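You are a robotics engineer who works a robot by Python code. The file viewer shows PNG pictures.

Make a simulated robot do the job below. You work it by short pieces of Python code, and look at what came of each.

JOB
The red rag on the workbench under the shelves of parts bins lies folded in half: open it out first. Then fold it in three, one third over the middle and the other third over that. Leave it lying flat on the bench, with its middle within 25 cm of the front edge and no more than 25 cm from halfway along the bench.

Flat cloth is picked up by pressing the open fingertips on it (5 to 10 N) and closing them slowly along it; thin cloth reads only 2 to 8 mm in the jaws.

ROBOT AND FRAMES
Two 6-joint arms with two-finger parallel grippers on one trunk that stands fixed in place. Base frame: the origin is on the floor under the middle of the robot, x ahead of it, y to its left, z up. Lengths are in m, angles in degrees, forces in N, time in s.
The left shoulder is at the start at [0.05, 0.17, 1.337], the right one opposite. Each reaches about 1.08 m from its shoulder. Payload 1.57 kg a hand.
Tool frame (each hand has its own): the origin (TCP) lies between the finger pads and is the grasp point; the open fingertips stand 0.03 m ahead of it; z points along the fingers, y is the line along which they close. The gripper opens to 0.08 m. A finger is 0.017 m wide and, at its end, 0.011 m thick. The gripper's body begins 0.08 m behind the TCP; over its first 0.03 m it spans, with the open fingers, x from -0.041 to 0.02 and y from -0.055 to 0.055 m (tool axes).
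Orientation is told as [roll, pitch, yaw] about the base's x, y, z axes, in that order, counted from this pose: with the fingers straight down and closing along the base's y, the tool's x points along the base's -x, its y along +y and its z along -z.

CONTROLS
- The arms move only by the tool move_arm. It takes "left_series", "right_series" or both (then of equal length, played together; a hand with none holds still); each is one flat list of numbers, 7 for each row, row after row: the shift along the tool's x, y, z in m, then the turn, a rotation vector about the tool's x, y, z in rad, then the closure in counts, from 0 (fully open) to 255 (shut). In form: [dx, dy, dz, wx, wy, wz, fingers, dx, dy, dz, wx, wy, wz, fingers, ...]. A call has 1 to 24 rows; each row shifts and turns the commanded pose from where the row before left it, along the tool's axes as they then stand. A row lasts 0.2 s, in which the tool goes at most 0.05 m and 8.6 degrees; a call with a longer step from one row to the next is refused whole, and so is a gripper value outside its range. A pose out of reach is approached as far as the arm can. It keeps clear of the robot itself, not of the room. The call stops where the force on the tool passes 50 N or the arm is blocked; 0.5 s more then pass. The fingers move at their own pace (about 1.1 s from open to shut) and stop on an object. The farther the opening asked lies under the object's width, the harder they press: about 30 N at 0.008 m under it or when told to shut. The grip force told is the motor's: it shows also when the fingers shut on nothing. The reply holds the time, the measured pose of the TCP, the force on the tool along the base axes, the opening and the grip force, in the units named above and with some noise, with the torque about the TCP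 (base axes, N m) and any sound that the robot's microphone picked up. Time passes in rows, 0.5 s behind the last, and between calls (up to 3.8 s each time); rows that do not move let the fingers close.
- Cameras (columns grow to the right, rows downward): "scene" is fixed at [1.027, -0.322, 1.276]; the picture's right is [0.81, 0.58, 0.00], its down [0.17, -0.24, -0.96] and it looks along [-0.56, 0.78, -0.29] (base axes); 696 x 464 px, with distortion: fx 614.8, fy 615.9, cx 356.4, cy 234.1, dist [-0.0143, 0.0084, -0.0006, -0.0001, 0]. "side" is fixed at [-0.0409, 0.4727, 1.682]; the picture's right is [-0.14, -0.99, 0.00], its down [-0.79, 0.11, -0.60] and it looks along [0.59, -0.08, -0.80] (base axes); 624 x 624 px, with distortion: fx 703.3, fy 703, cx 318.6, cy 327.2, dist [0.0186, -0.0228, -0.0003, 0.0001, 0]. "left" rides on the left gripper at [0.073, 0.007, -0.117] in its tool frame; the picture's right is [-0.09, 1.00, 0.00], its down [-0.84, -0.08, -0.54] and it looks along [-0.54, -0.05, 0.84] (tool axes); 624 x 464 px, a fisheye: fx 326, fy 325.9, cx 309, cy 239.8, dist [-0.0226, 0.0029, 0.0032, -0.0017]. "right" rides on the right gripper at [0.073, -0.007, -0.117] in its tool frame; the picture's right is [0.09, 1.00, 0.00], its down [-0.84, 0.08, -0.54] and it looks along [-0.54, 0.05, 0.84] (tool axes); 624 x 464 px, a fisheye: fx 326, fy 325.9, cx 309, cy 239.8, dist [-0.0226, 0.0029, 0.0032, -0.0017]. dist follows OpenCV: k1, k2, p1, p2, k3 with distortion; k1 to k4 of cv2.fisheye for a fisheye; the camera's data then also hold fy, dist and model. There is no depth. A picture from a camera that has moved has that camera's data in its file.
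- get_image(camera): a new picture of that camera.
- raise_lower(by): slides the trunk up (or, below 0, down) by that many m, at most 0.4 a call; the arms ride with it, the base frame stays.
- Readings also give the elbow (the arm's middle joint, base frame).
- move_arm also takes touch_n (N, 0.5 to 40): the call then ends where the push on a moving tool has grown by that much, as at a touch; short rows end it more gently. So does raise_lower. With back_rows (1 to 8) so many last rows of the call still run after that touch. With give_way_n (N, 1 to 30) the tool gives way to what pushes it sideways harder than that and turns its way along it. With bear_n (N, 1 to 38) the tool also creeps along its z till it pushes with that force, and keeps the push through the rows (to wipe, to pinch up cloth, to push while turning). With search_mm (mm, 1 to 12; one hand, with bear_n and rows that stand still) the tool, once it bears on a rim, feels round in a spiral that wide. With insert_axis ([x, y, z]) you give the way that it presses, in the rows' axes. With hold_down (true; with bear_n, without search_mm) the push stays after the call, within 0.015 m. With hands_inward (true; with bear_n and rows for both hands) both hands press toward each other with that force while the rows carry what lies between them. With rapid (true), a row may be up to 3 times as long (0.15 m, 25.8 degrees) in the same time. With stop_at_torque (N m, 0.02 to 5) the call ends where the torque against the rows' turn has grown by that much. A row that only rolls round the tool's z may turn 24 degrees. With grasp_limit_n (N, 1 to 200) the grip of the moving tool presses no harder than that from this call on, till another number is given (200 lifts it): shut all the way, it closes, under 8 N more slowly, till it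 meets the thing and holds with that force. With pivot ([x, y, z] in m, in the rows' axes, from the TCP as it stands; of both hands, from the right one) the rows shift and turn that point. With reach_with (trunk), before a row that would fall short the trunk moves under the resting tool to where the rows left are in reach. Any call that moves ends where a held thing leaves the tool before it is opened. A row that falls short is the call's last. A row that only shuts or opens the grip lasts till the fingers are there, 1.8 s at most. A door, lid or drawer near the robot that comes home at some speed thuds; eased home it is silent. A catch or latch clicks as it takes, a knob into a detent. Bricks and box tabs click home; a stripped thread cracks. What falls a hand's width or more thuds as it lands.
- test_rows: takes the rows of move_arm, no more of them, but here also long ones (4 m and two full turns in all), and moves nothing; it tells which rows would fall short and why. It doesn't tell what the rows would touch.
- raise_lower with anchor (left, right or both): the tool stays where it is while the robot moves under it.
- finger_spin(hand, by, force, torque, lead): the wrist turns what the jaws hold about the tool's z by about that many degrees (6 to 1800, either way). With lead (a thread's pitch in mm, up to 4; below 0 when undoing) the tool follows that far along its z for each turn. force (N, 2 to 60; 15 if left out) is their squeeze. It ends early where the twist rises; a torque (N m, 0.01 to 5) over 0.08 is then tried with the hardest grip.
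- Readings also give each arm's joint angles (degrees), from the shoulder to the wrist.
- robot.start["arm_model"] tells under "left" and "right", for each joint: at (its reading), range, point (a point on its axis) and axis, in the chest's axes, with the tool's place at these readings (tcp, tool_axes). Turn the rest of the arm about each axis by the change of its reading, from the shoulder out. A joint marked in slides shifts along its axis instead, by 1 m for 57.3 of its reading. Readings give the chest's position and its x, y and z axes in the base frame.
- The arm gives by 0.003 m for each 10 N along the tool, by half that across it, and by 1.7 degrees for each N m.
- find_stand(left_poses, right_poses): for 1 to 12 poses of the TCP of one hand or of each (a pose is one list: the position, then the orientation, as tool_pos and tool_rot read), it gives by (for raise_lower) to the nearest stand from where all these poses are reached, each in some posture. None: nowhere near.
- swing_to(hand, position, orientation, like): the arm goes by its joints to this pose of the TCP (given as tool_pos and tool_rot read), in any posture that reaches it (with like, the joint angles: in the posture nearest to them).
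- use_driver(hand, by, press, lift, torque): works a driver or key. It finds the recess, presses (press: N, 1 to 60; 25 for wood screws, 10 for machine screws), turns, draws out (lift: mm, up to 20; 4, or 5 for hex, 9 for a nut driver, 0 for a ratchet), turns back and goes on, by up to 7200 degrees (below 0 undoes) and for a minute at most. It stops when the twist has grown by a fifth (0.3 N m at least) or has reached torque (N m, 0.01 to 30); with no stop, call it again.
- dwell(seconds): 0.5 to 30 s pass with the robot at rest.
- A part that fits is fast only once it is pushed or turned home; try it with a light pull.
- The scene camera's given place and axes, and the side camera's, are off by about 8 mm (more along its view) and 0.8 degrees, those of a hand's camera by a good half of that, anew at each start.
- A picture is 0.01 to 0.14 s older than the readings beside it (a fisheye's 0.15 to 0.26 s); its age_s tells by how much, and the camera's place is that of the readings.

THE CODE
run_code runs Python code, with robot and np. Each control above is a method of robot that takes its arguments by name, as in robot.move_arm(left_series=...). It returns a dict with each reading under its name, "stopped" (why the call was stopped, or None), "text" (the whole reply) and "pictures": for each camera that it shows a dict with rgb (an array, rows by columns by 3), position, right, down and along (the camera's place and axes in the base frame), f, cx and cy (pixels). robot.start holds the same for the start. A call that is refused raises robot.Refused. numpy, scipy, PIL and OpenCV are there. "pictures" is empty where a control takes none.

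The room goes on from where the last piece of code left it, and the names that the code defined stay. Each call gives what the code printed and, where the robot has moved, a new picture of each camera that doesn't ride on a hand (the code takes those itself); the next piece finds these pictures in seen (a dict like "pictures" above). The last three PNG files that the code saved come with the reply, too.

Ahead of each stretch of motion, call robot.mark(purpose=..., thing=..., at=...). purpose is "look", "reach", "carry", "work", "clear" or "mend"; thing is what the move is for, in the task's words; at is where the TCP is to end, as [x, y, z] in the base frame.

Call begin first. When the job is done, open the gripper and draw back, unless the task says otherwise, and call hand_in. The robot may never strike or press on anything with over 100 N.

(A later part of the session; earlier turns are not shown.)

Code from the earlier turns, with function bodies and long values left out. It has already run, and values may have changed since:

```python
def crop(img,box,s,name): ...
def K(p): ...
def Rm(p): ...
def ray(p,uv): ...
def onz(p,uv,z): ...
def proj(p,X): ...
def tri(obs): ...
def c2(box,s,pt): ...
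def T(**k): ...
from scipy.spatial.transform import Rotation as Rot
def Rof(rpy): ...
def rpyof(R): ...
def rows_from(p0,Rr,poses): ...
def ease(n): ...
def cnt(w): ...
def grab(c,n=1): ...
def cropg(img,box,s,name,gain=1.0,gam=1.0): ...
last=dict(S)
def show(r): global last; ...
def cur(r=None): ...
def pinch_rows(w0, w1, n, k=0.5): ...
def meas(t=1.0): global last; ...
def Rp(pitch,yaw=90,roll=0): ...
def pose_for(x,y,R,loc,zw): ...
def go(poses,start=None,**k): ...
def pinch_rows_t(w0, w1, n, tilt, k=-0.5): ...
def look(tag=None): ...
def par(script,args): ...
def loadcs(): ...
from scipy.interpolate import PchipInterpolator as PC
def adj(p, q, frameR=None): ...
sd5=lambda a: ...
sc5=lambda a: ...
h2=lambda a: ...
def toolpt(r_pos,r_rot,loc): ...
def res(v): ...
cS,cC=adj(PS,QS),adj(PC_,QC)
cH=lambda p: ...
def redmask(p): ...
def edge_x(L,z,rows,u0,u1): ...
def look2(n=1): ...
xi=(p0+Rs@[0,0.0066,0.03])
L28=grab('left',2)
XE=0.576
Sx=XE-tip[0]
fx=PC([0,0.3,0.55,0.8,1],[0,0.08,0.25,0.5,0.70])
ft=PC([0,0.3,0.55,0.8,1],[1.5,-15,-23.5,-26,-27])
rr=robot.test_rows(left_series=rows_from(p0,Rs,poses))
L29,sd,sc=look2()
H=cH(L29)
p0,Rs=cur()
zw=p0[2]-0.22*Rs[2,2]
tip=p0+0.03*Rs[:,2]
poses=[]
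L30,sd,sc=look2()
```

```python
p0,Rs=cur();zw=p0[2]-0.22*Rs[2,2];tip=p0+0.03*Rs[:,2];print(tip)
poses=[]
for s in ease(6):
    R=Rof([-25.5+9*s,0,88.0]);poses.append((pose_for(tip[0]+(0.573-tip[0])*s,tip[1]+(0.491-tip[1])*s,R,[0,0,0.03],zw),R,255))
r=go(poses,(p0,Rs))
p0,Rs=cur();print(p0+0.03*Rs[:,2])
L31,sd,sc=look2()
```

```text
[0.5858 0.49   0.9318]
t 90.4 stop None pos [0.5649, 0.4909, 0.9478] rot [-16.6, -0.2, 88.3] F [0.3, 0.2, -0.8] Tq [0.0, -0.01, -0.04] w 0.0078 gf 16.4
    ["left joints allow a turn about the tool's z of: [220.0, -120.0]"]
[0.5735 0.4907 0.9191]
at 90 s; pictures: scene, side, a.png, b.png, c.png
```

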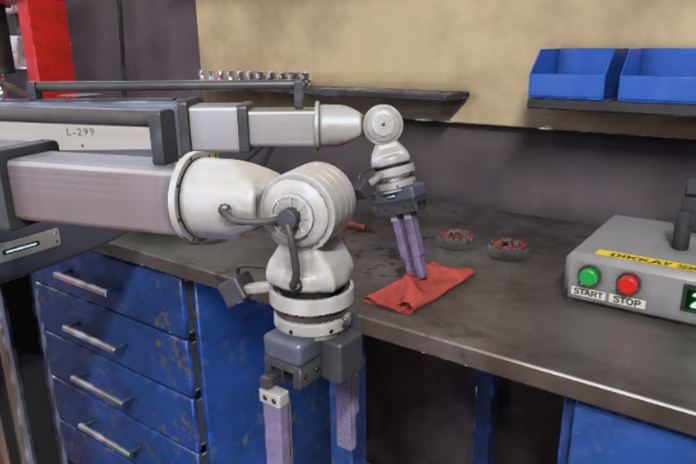

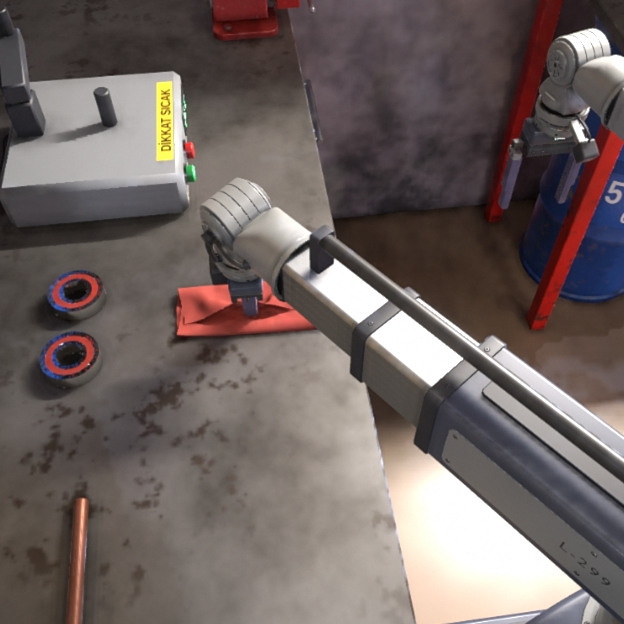

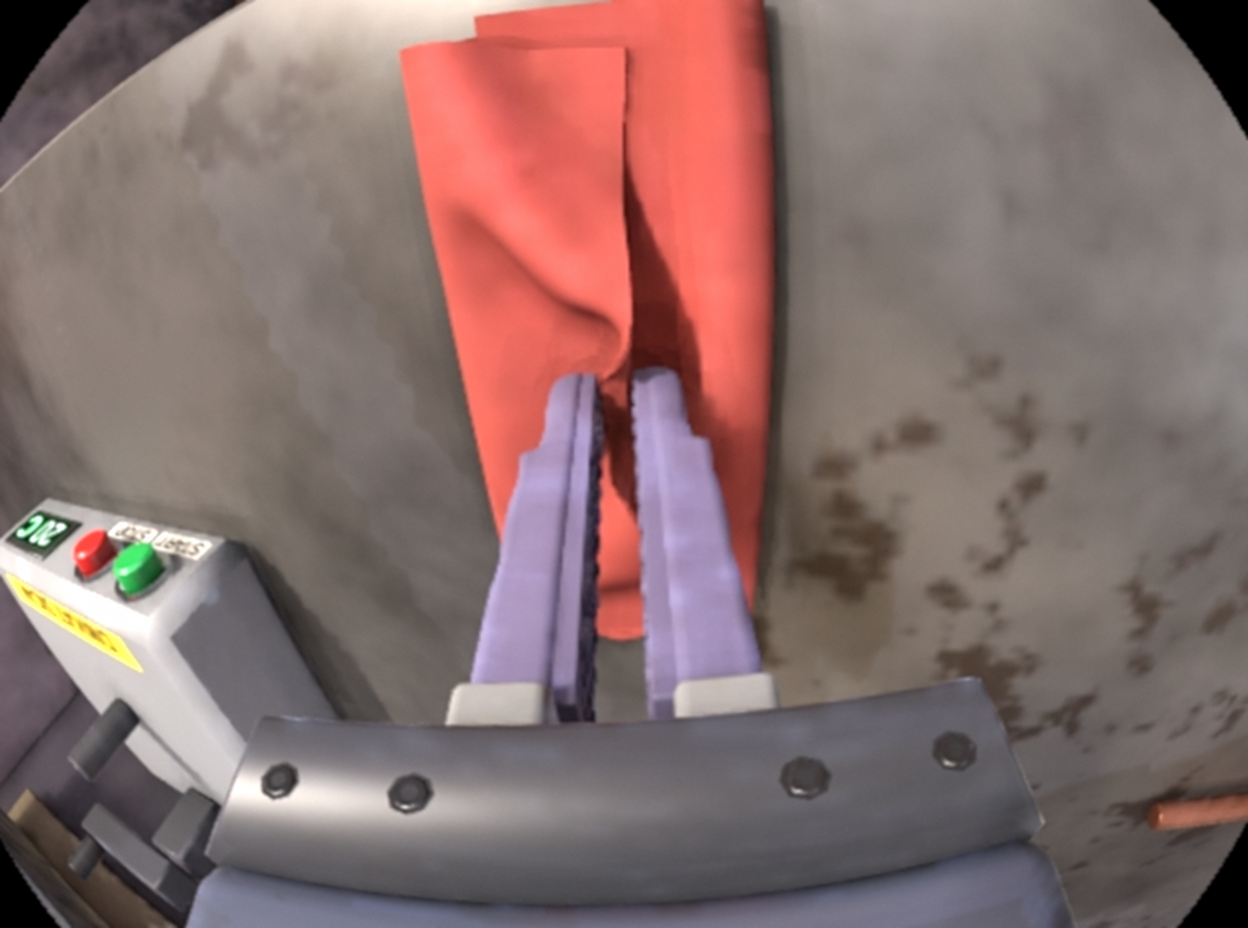

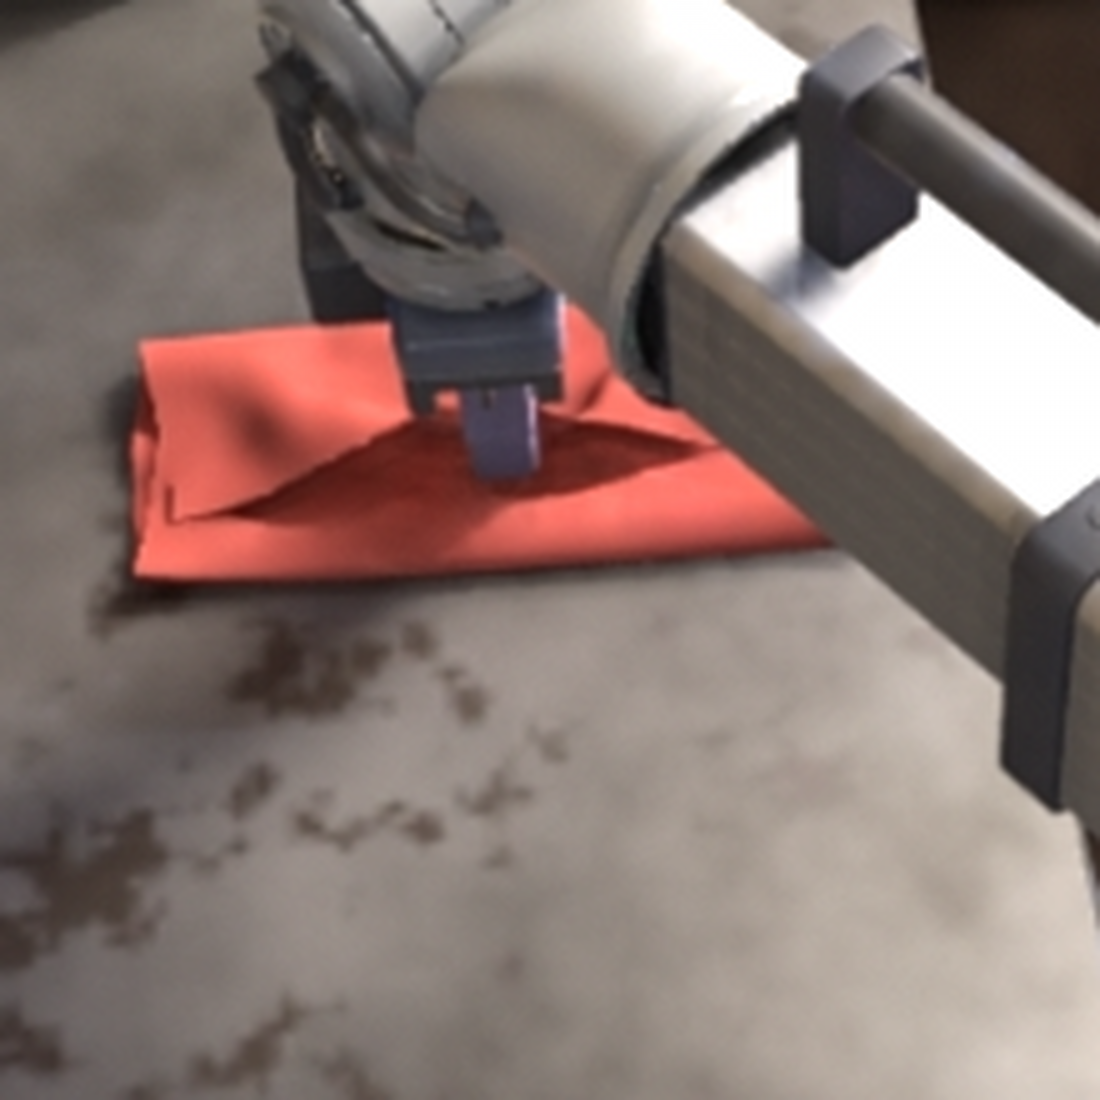

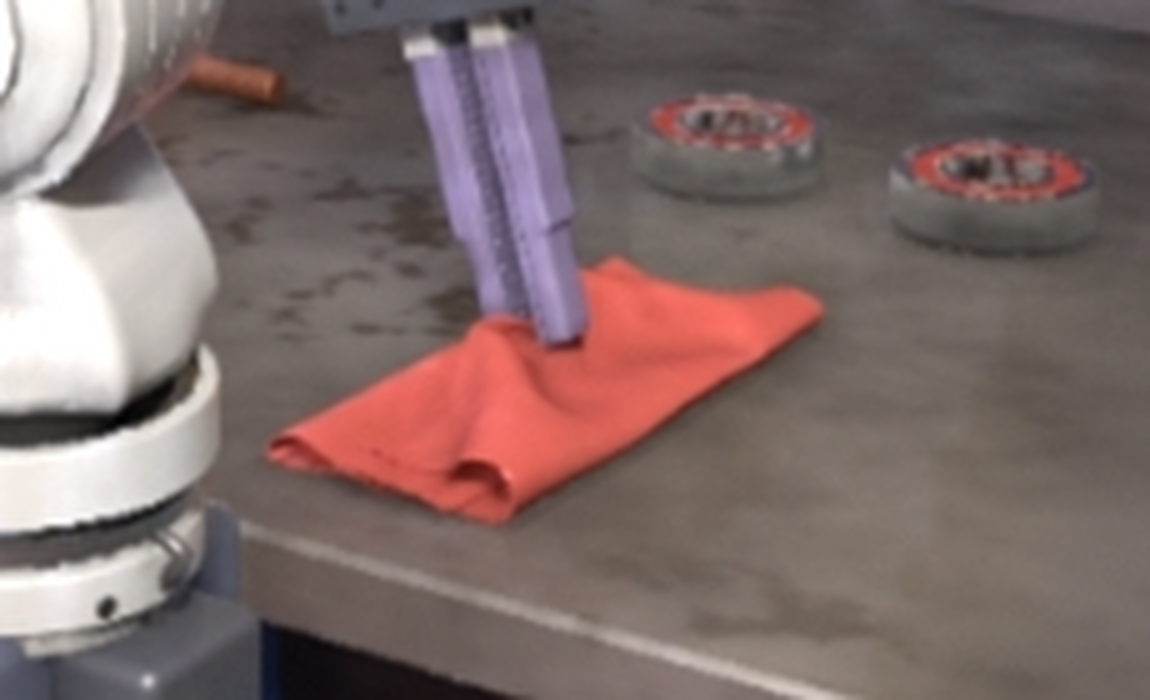

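```python
H=cH(L31)
print('front corner',tri([(cC,sc5((372,452))),(H,h2((625,47)))]), onz(H,h2([(625,47)]),0.905))
print('front nose2',tri([(cC,sc5((514,495))),(H,h2((401,50)))]))
print('back nose2',tri([(cC,sc5((824,310))),(cS,sd5((138,342)))]))
print('back corner',onz(cS,[sd5((172,521))],0.909))
print('nose2 line',onz(H,h2([(420,180),(445,300),(470,420),(495,530)]),0.906))
print('nose1 line',onz(H,h2([(765,20),(773,200),(770,400),(758,560)]),0.906))
print('flap1 corner',onz(H,h2([(476,17)]),0.903))
```

```text
front corner (array([0.5636, 0.4041, 0.9065]), [array([-0.4,  0.1]), array([-1. ,  0.9])]) [[0.5635 0.4036 0.905 ]]
front nose2 (array([0.6201, 0.3923, 0.9107]), [array([-0.6,  0.2]), array([-1.2,  1.3])])
back nose2 (array([0.6274, 0.5909, 0.9078]), [array([ 0.3, -0.2]), array([0.3, 0.4])])
back corner [[0.5615 0.5833 0.909 ]]
nose2 line [[0.6241 0.4283 0.906 ]
 [0.6245 0.4637 0.906 ]
 [0.6262 0.5026 0.906 ]
 [0.6284 0.5453 0.906 ]]
nose1 line [[0.5311 0.4004 0.906 ]
 [0.5332 0.4429 0.906 ]
 [0.5361 0.4946 0.906 ]
 [0.5399 0.5487 0.906 ]]
flap1 corner [[0.6007 0.3875 0.903 ]]
at 90 s; pictures: none, as the robot has not moved
```

```python
p0,Rs=cur();zw=p0[2]-0.22*Rs[2,2];tip=p0+0.03*Rs[:,2]
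poses=[]
for s in ease(4):
    R=Rof([-16.6-0.6*s,0,88.3-6*s]);poses.append((pose_for(tip[0]-0.009*s,tip[1]-0.003*s,R,[0,0,0.03],zw),R,255))
r=go(poses,(p0,Rs))
grab('left',1);L32=grab('left',2);H=cH(L32)
cropg(L32['rgb'],(0,0,624,464),2,'a.png',1.1)
sc=grab('scene',2);cropg(sc['rgb'],(310,210,540,350),5,'c.png',1.3)
sd=grab('side',2);cropg(sd['rgb'],(150,220,370,440),5,'b.png',1.1)
```

```text
t 91.6 stop None pos [0.5554, 0.4906, 0.9475] rot [-17.1, 0.2, 82.3] F [0.2, 0.8, -0.2] Tq [0.03, 0.04, -0.01] w 0.0078 gf 16.0
    ["left joints allow a turn about the tool's z of: [210.0, -120.0]"]
at 92 s; pictures: scene, side, a.png, c.png, b.png
```

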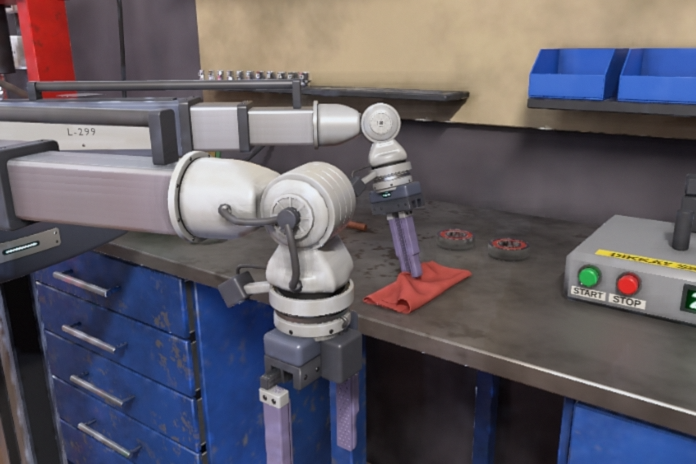

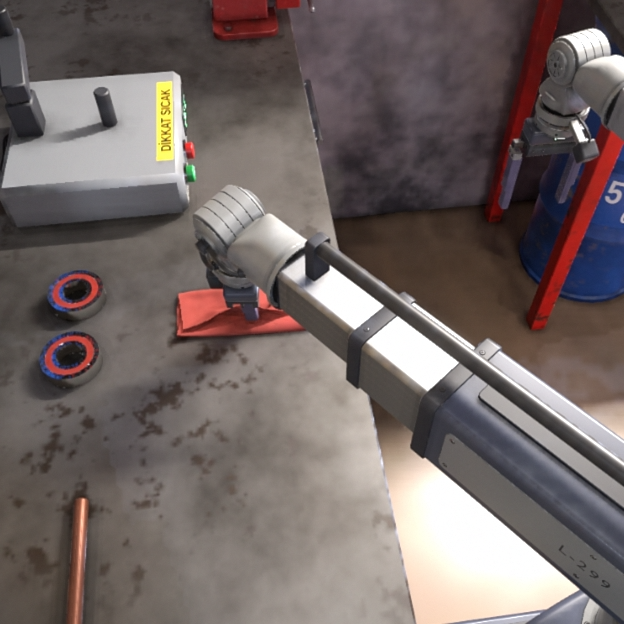

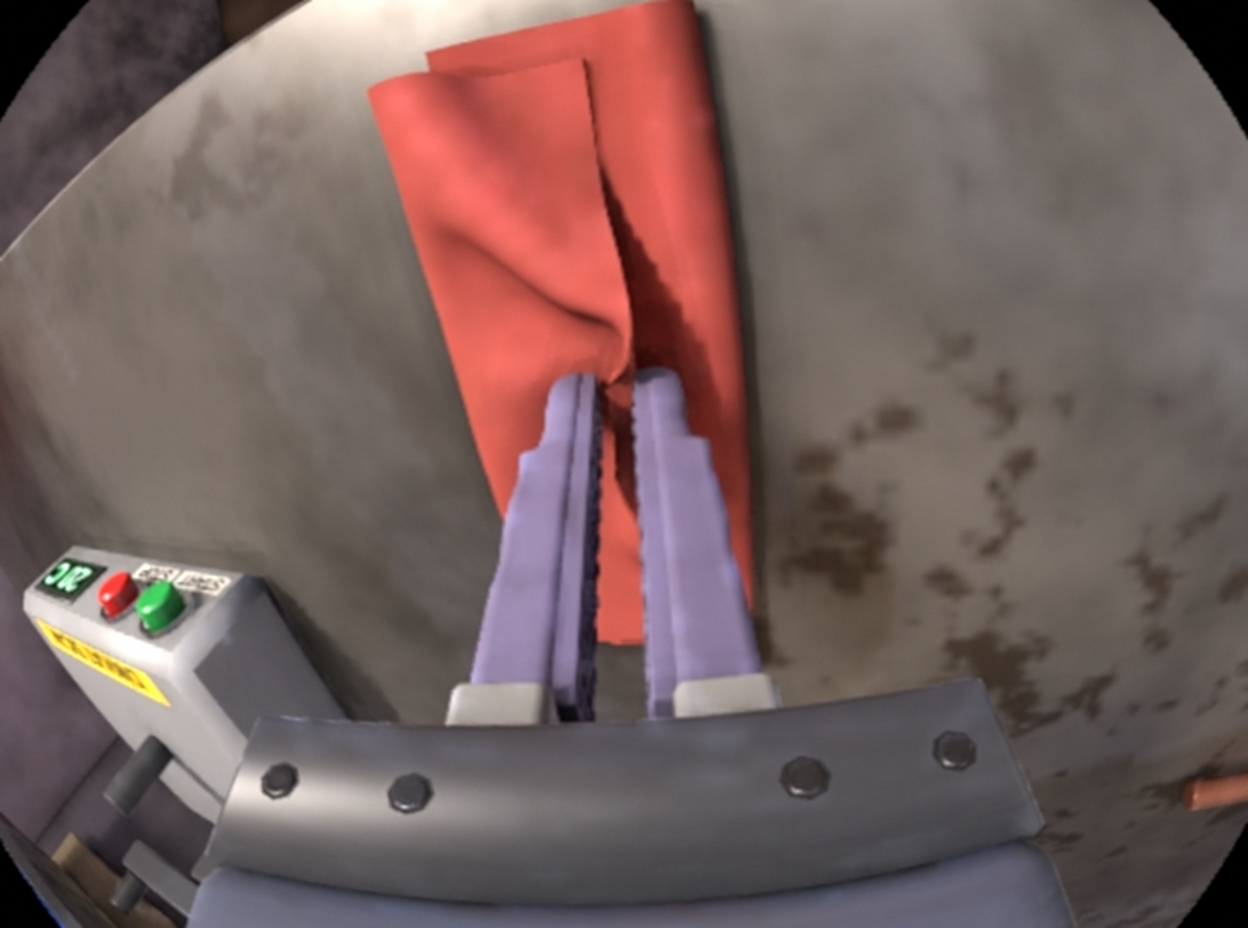

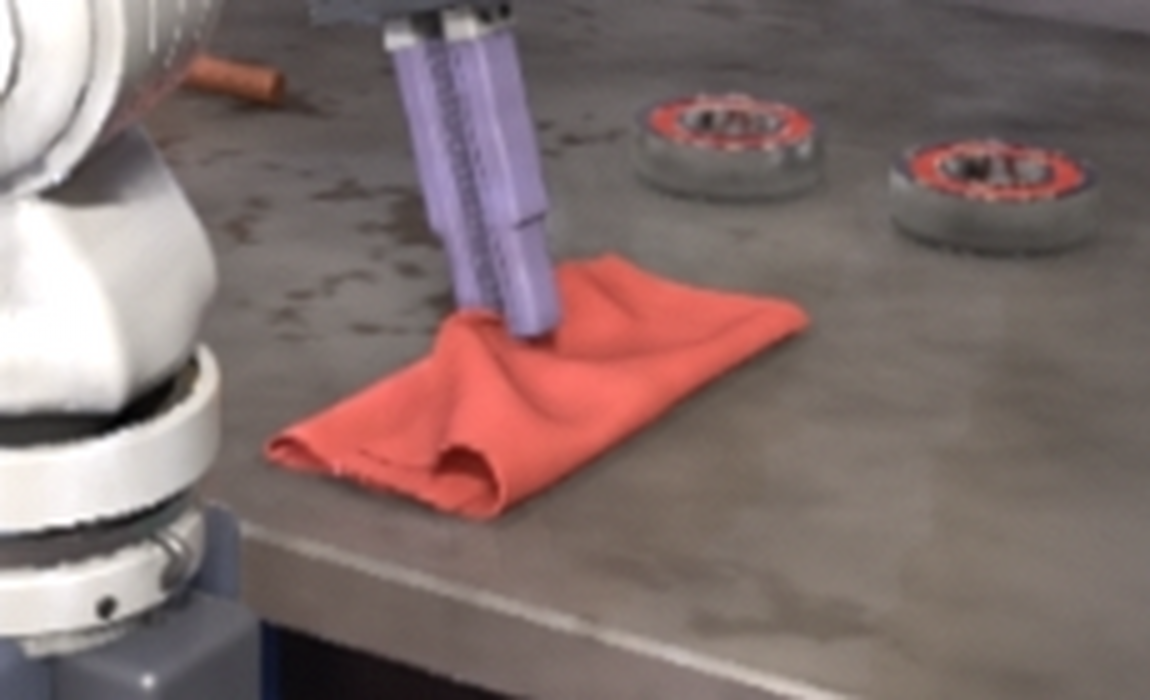

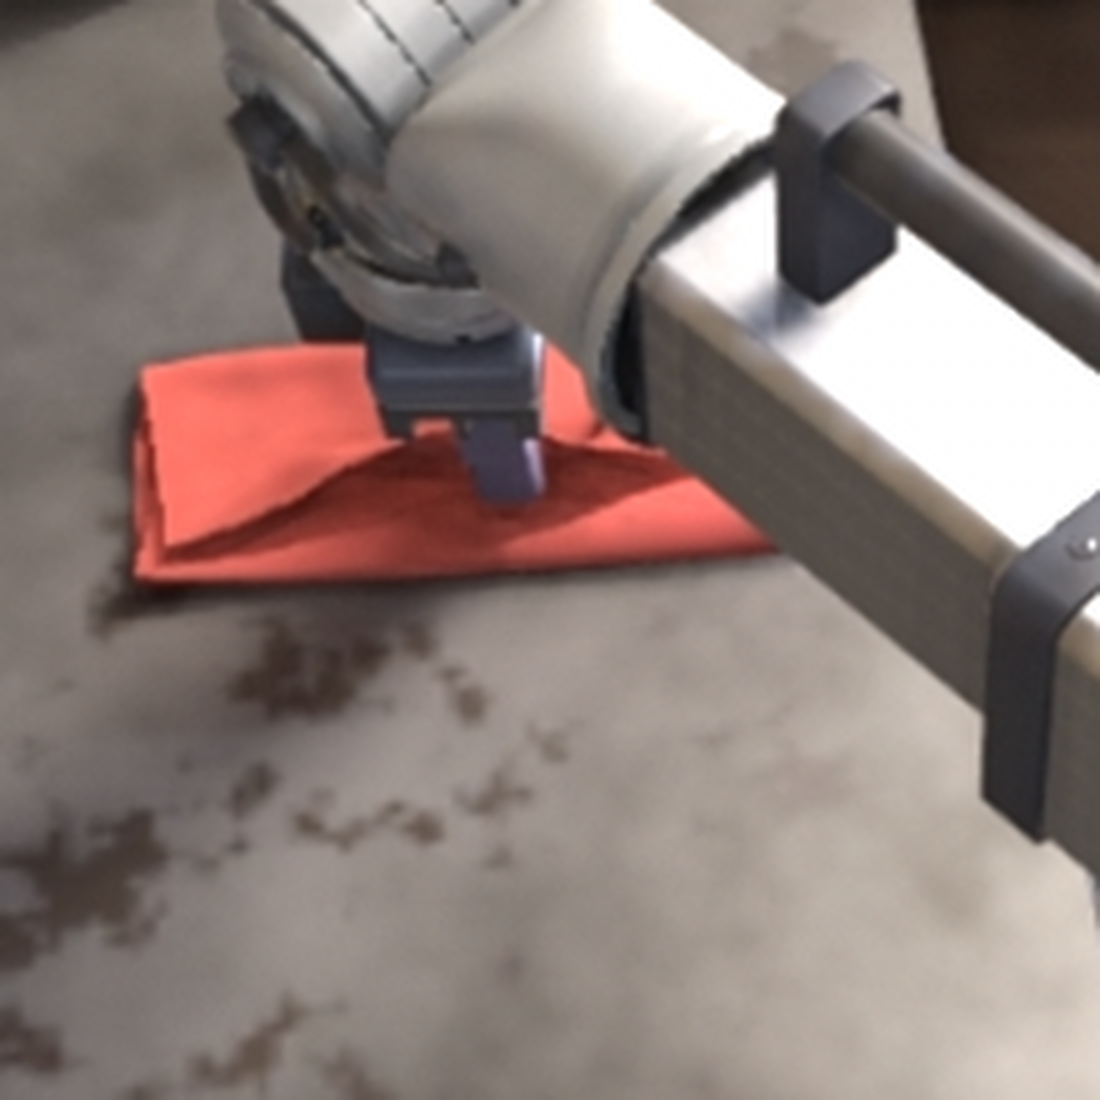

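```python
L,sd,sc=look2()
p0,Rs=cur()
print(p0,Rs)
print(last['text'])
```

```text
[0.5554 0.4906 0.9475] [[-0.134  -0.9473  0.2909]
 [-0.991   0.127  -0.0427]
 [ 0.0035 -0.294  -0.9558]]
time_s: 91.6
left_tool_pos: [0.5554, 0.4906, 0.9475]
left_tool_rot: [-17.1, 0.2, 82.3]
left_wrist_force: [0.2, 0.8, -0.2]
left_wrist_torque: [0.03, 0.04, -0.01]
left_grip_width: 0.0078
left_gripper_force: 16.0
left_joint angles: [36.7, 0.0, 3.8, 4.8, 12.3, -78.0, 44.3]
left_elbow: [0.409, 0.4394, 1.1578]
right_tool_pos: [0.7295, 0.036, 0.9377]
right_tool_rot: [-0.1, 0.0, 0.0]
right_wrist_force: [-0.1, 0.1, -0.8]
right_wrist_torque: [-0.01, 0.01, 0.0]
right_grip_width: 0.0799
right_gripper_force: 0.1
right_joint angles: [-16.9, 0.0, 8.8, 9.0, 0.0, -90.0, 16.8]
right_elbow: [0.6318, 0.0082, 1.1598]
left joints allow a turn about the tool's z of: [210.0, -120.0]
trunk travel left (down, up): [-0.665, 0.305]
chest position: [0.001, 0.0007, 1.1583]
chest axes: [[1.0, 0.0, -0.0004], [0.0, 1.0, -0.0008], [0.0004, 0.0008, 1.0]]
at 92 s; pictures: a.png, b.png, c.png
```

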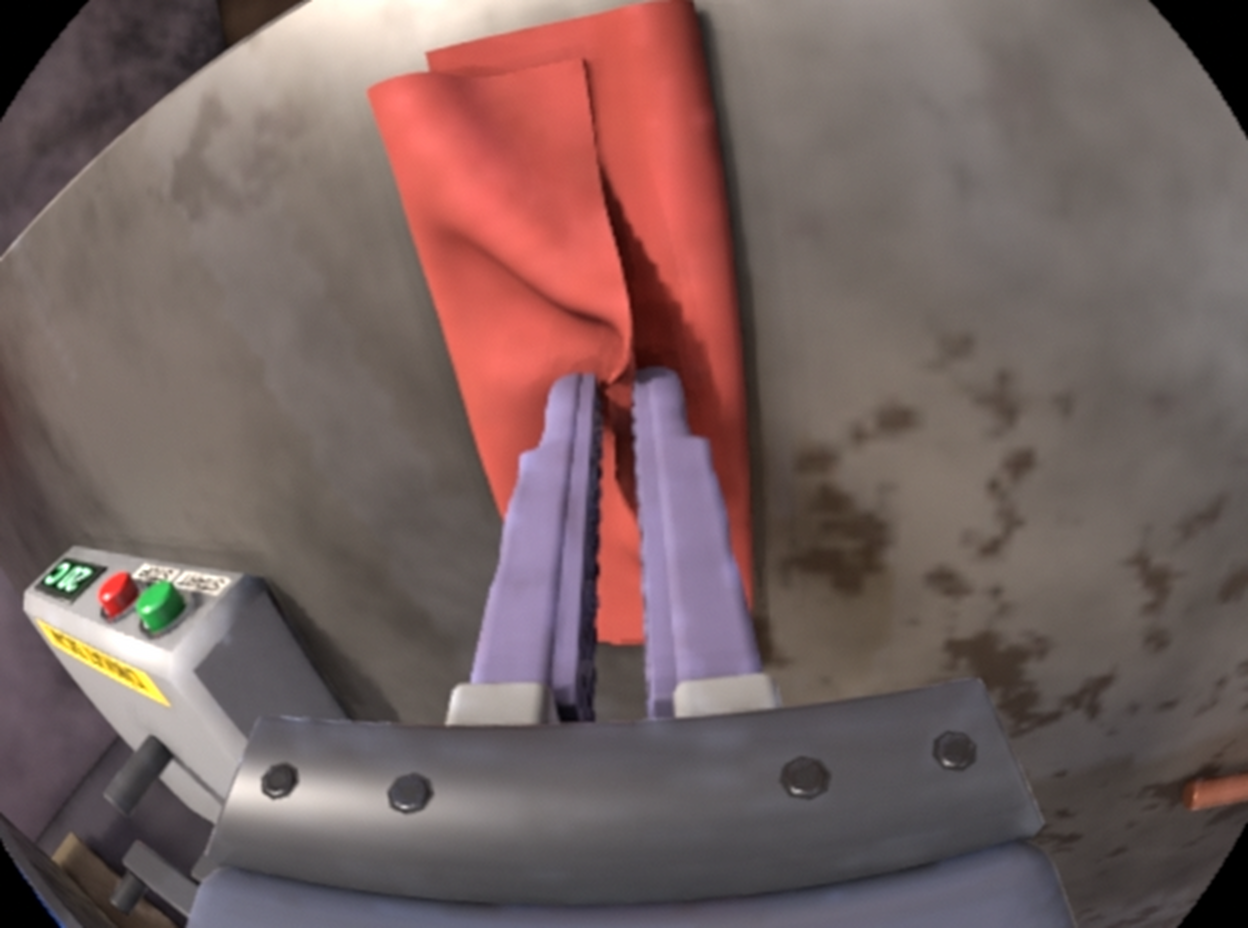

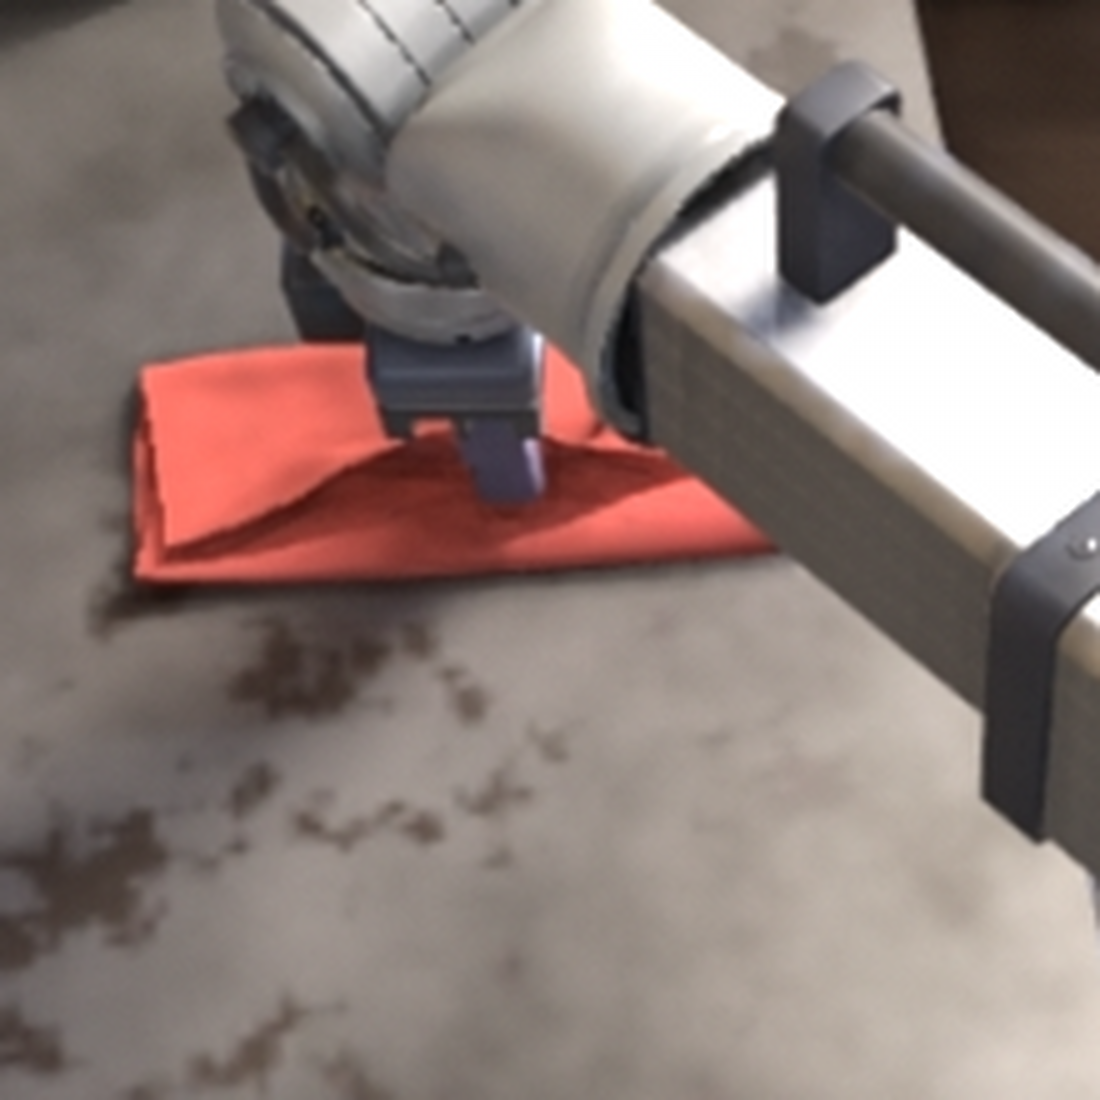

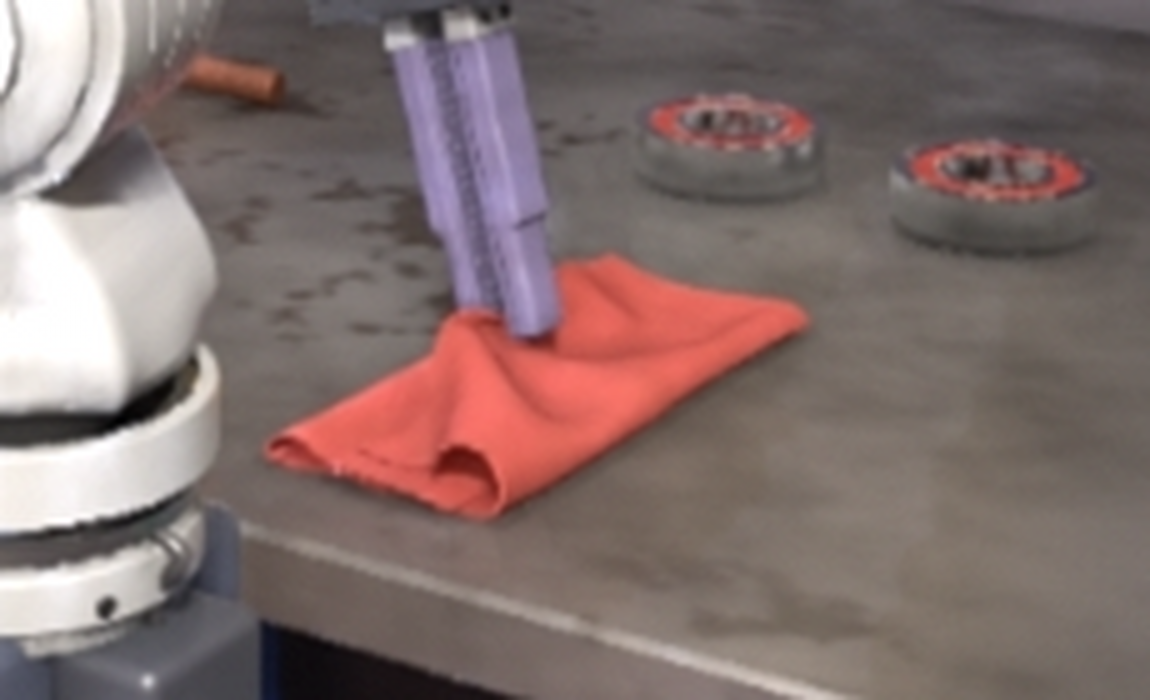

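```python
p0,Rs=cur(); zw=p0[2]-0.22*Rs[2,2]
tip=p0+Rs@np.array([0,0,0.03]); print(tip,zw)
from scipy.spatial.transform import Slerp
R1=Rof([-22,0.2,82.3])
sl=Slerp([0,1],Rot.from_matrix(np.array([Rs,R1])))
poses=[]
n=8
for i,s in enumerate(ease(n)):
    sr=max(0,(s-0.25)/0.75)
    R=sl(sr).as_matrix()
    xy=tip[:2]+s*np.array([-0.036,0.002])
    poses.append((pose_for(xy[0],xy[1],R,[0,0,0.03],zw),R,cnt(0.022)))
for p,R,c in poses:
    print(p.round(4),(p+R@[0,0.022,0.03]).round(4),(p+R@[0,-0.011,0.03]).round(4))
poses=[(p0,Rs,cnt(0.022))]*0+poses
rows=rows_from(p0,Rs,poses)
print(robot.test_rows(left_series=rows)['text'])
```

```text
[0.5641 0.4893 0.9188] 1.1577731821916446
[0.5524 0.4908 0.9475] [0.5403 0.4923 0.9124] [0.5715 0.4881 0.9221]
[0.5481 0.491  0.9475] [0.536  0.4925 0.9124] [0.5672 0.4883 0.9221]
[0.5426 0.4913 0.9482] [0.5309 0.4928 0.9129] [0.5621 0.4886 0.923 ]
[0.5366 0.4917 0.9494] [0.5255 0.4931 0.914 ] [0.5565 0.4889 0.9246]
[0.5305 0.4921 0.9507] [0.52   0.4934 0.915 ] [0.5508 0.4893 0.9262]
[0.525  0.4924 0.9519] [0.515  0.4936 0.9161] [0.5456 0.4895 0.9278]
[0.5203 0.4927 0.953 ] [0.5109 0.4939 0.917 ] [0.5413 0.4898 0.9291]
[0.517  0.4929 0.9538] [0.5079 0.494  0.9177] [0.5382 0.49   0.9301]
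every row is in reach
at 92 s; pictures: scene, side
```

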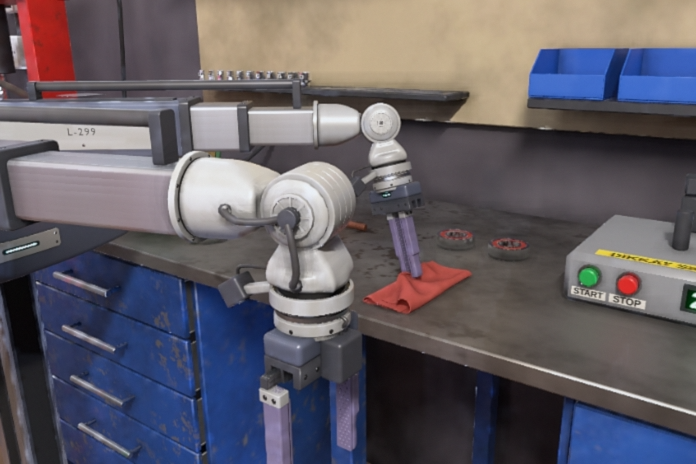

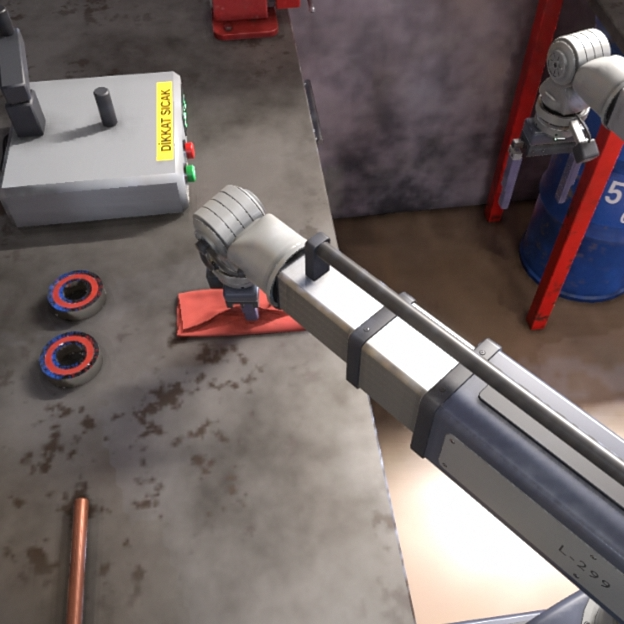

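```python
R1=Rof([-23,0.2,82.3])
sl=Slerp([0,1],Rot.from_matrix(np.array([Rs,R1])))
poses=[]
for i,s in enumerate(ease(8)):
    sr=min(1,1-(1-s)**2.2)
    R=sl(sr).as_matrix()
    xy=tip[:2]+s*np.array([-0.034,0.002])
    poses.append((pose_for(xy[0],xy[1],R,[0,0,0.03],zw),R,cnt(0.020)))
for p,R,c in poses:
    print(p.round(4),(p+R@[0,0.021,0.03]).round(4),(p+R@[0,-0.010,0.03]).round(4))
t=robot.test_rows(left_series=rows_from(p0,Rs,poses))['text']; print(t)
if 'every row' in t:
    robot.mark(purpose="clear",thing="red rag",at=[float(v) for v in poses[-1][0]])
    go(poses,(p0,Rs))
    L,sd,sc=look2()
```

```text
[0.552  0.4908 0.9487] [0.5415 0.4921 0.9137] [0.5707 0.4882 0.9233]
[0.5474 0.4912 0.9503] [0.5376 0.4924 0.915 ] [0.5666 0.4885 0.9253]
[0.5419 0.4915 0.9519] [0.5329 0.4926 0.9165] [0.5616 0.4888 0.9274]
[0.5361 0.4919 0.9534] [0.5278 0.4929 0.9177] [0.5563 0.4891 0.9292]
[0.5306 0.4923 0.9544] [0.5226 0.4932 0.9187] [0.551  0.4894 0.9305]
[0.5255 0.4926 0.955 ] [0.5178 0.4935 0.9192] [0.5462 0.4897 0.9312]
[0.5214 0.4928 0.9552] [0.5138 0.4937 0.9194] [0.5421 0.4899 0.9315]
[0.5185 0.493  0.9553] [0.511  0.4939 0.9194] [0.5393 0.4901 0.9316]
every row is in reach
t 93.6 stop None pos [0.5182, 0.4936, 0.9555] rot [-23.0, 0.1, 82.2] F [-0.4, -0.7, -1.0] Tq [0.03, 0.01, -0.06] w 0.0198 gf 0.1
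    ["left joints allow a turn about the tool's z of: [210.0, -130.0]"]
at 94 s; pictures: scene, side, a.png, b.png, c.png
```

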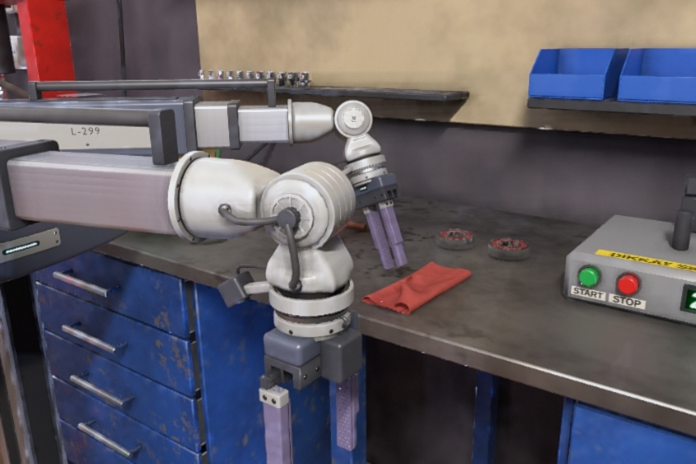

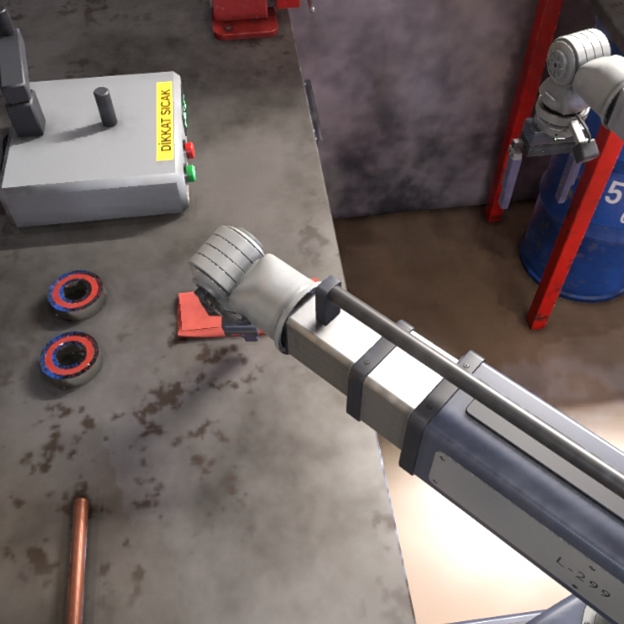

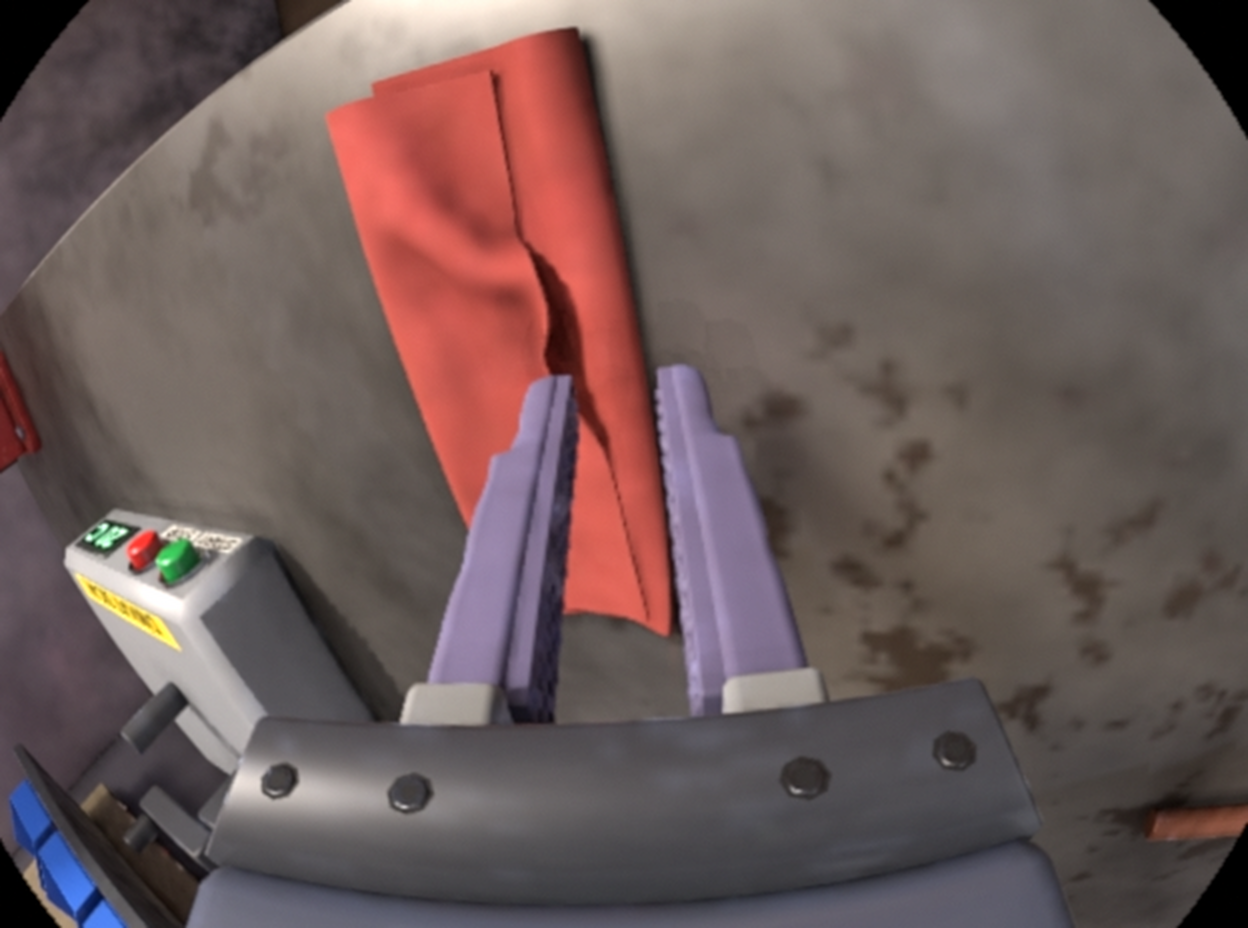

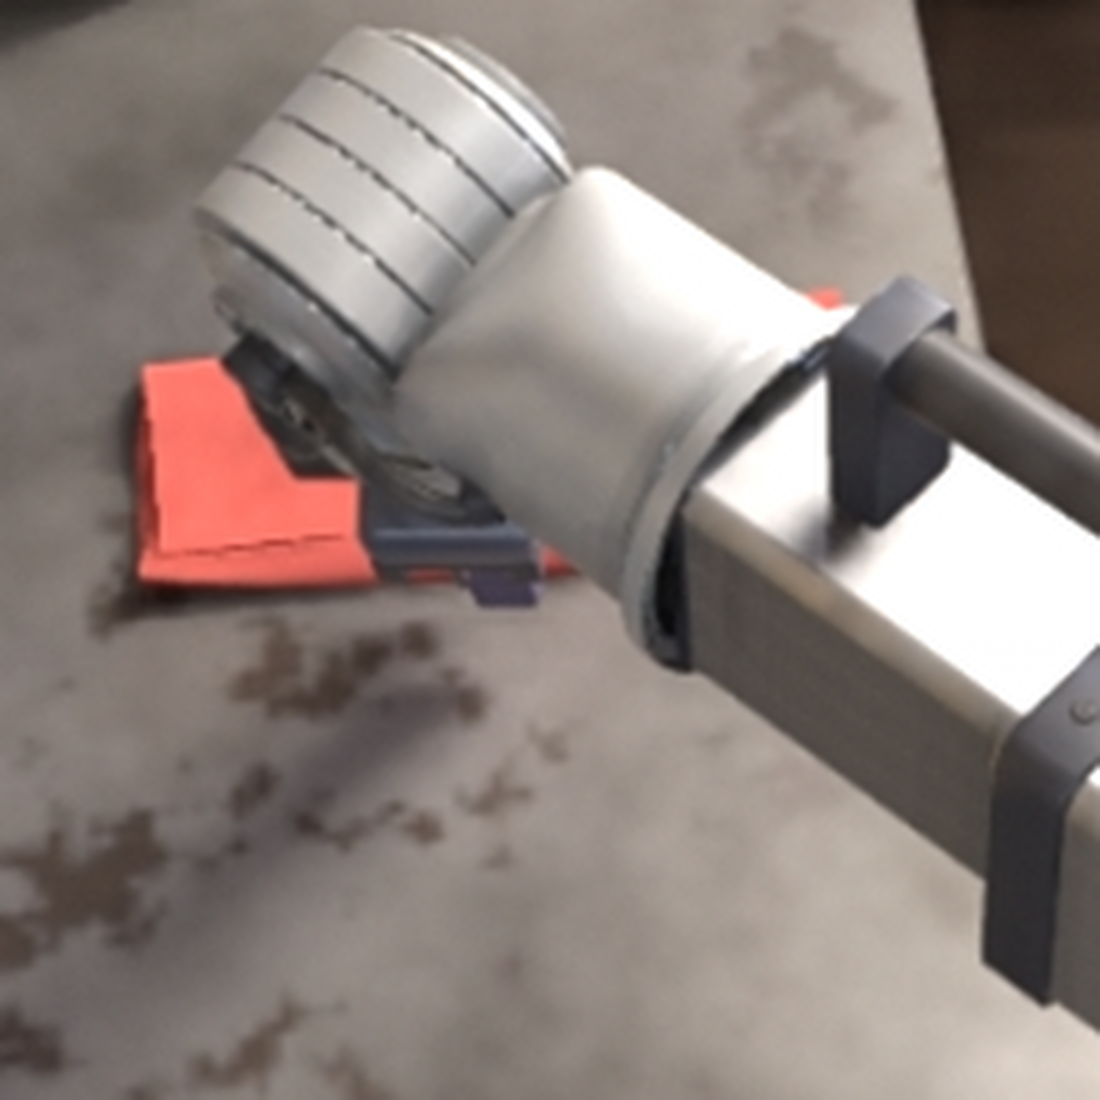

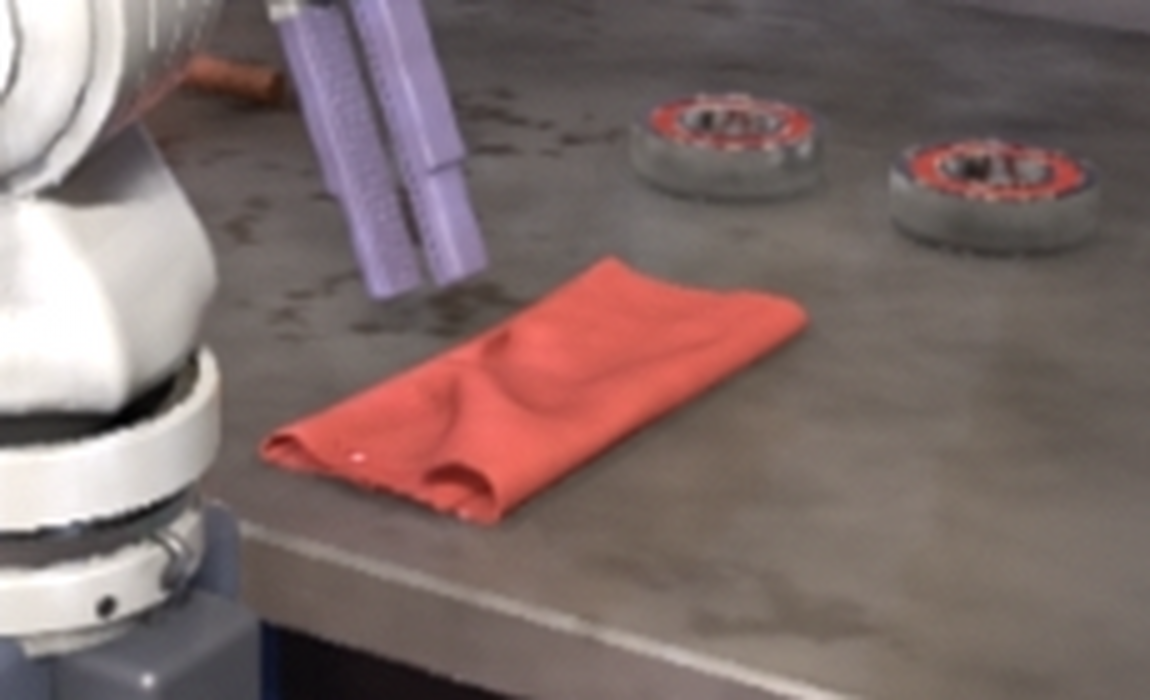

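```python
import inspect
L=grab('left',4); sc=grab('scene',8)
cropg(L['rgb'],(140,0,380,340),4,'a.png',1.1)
cropg(sc['rgb'],(350,250,480,325),9,'c.png',1.3)
```

```text
at 94 s; pictures: a.png, c.png
```

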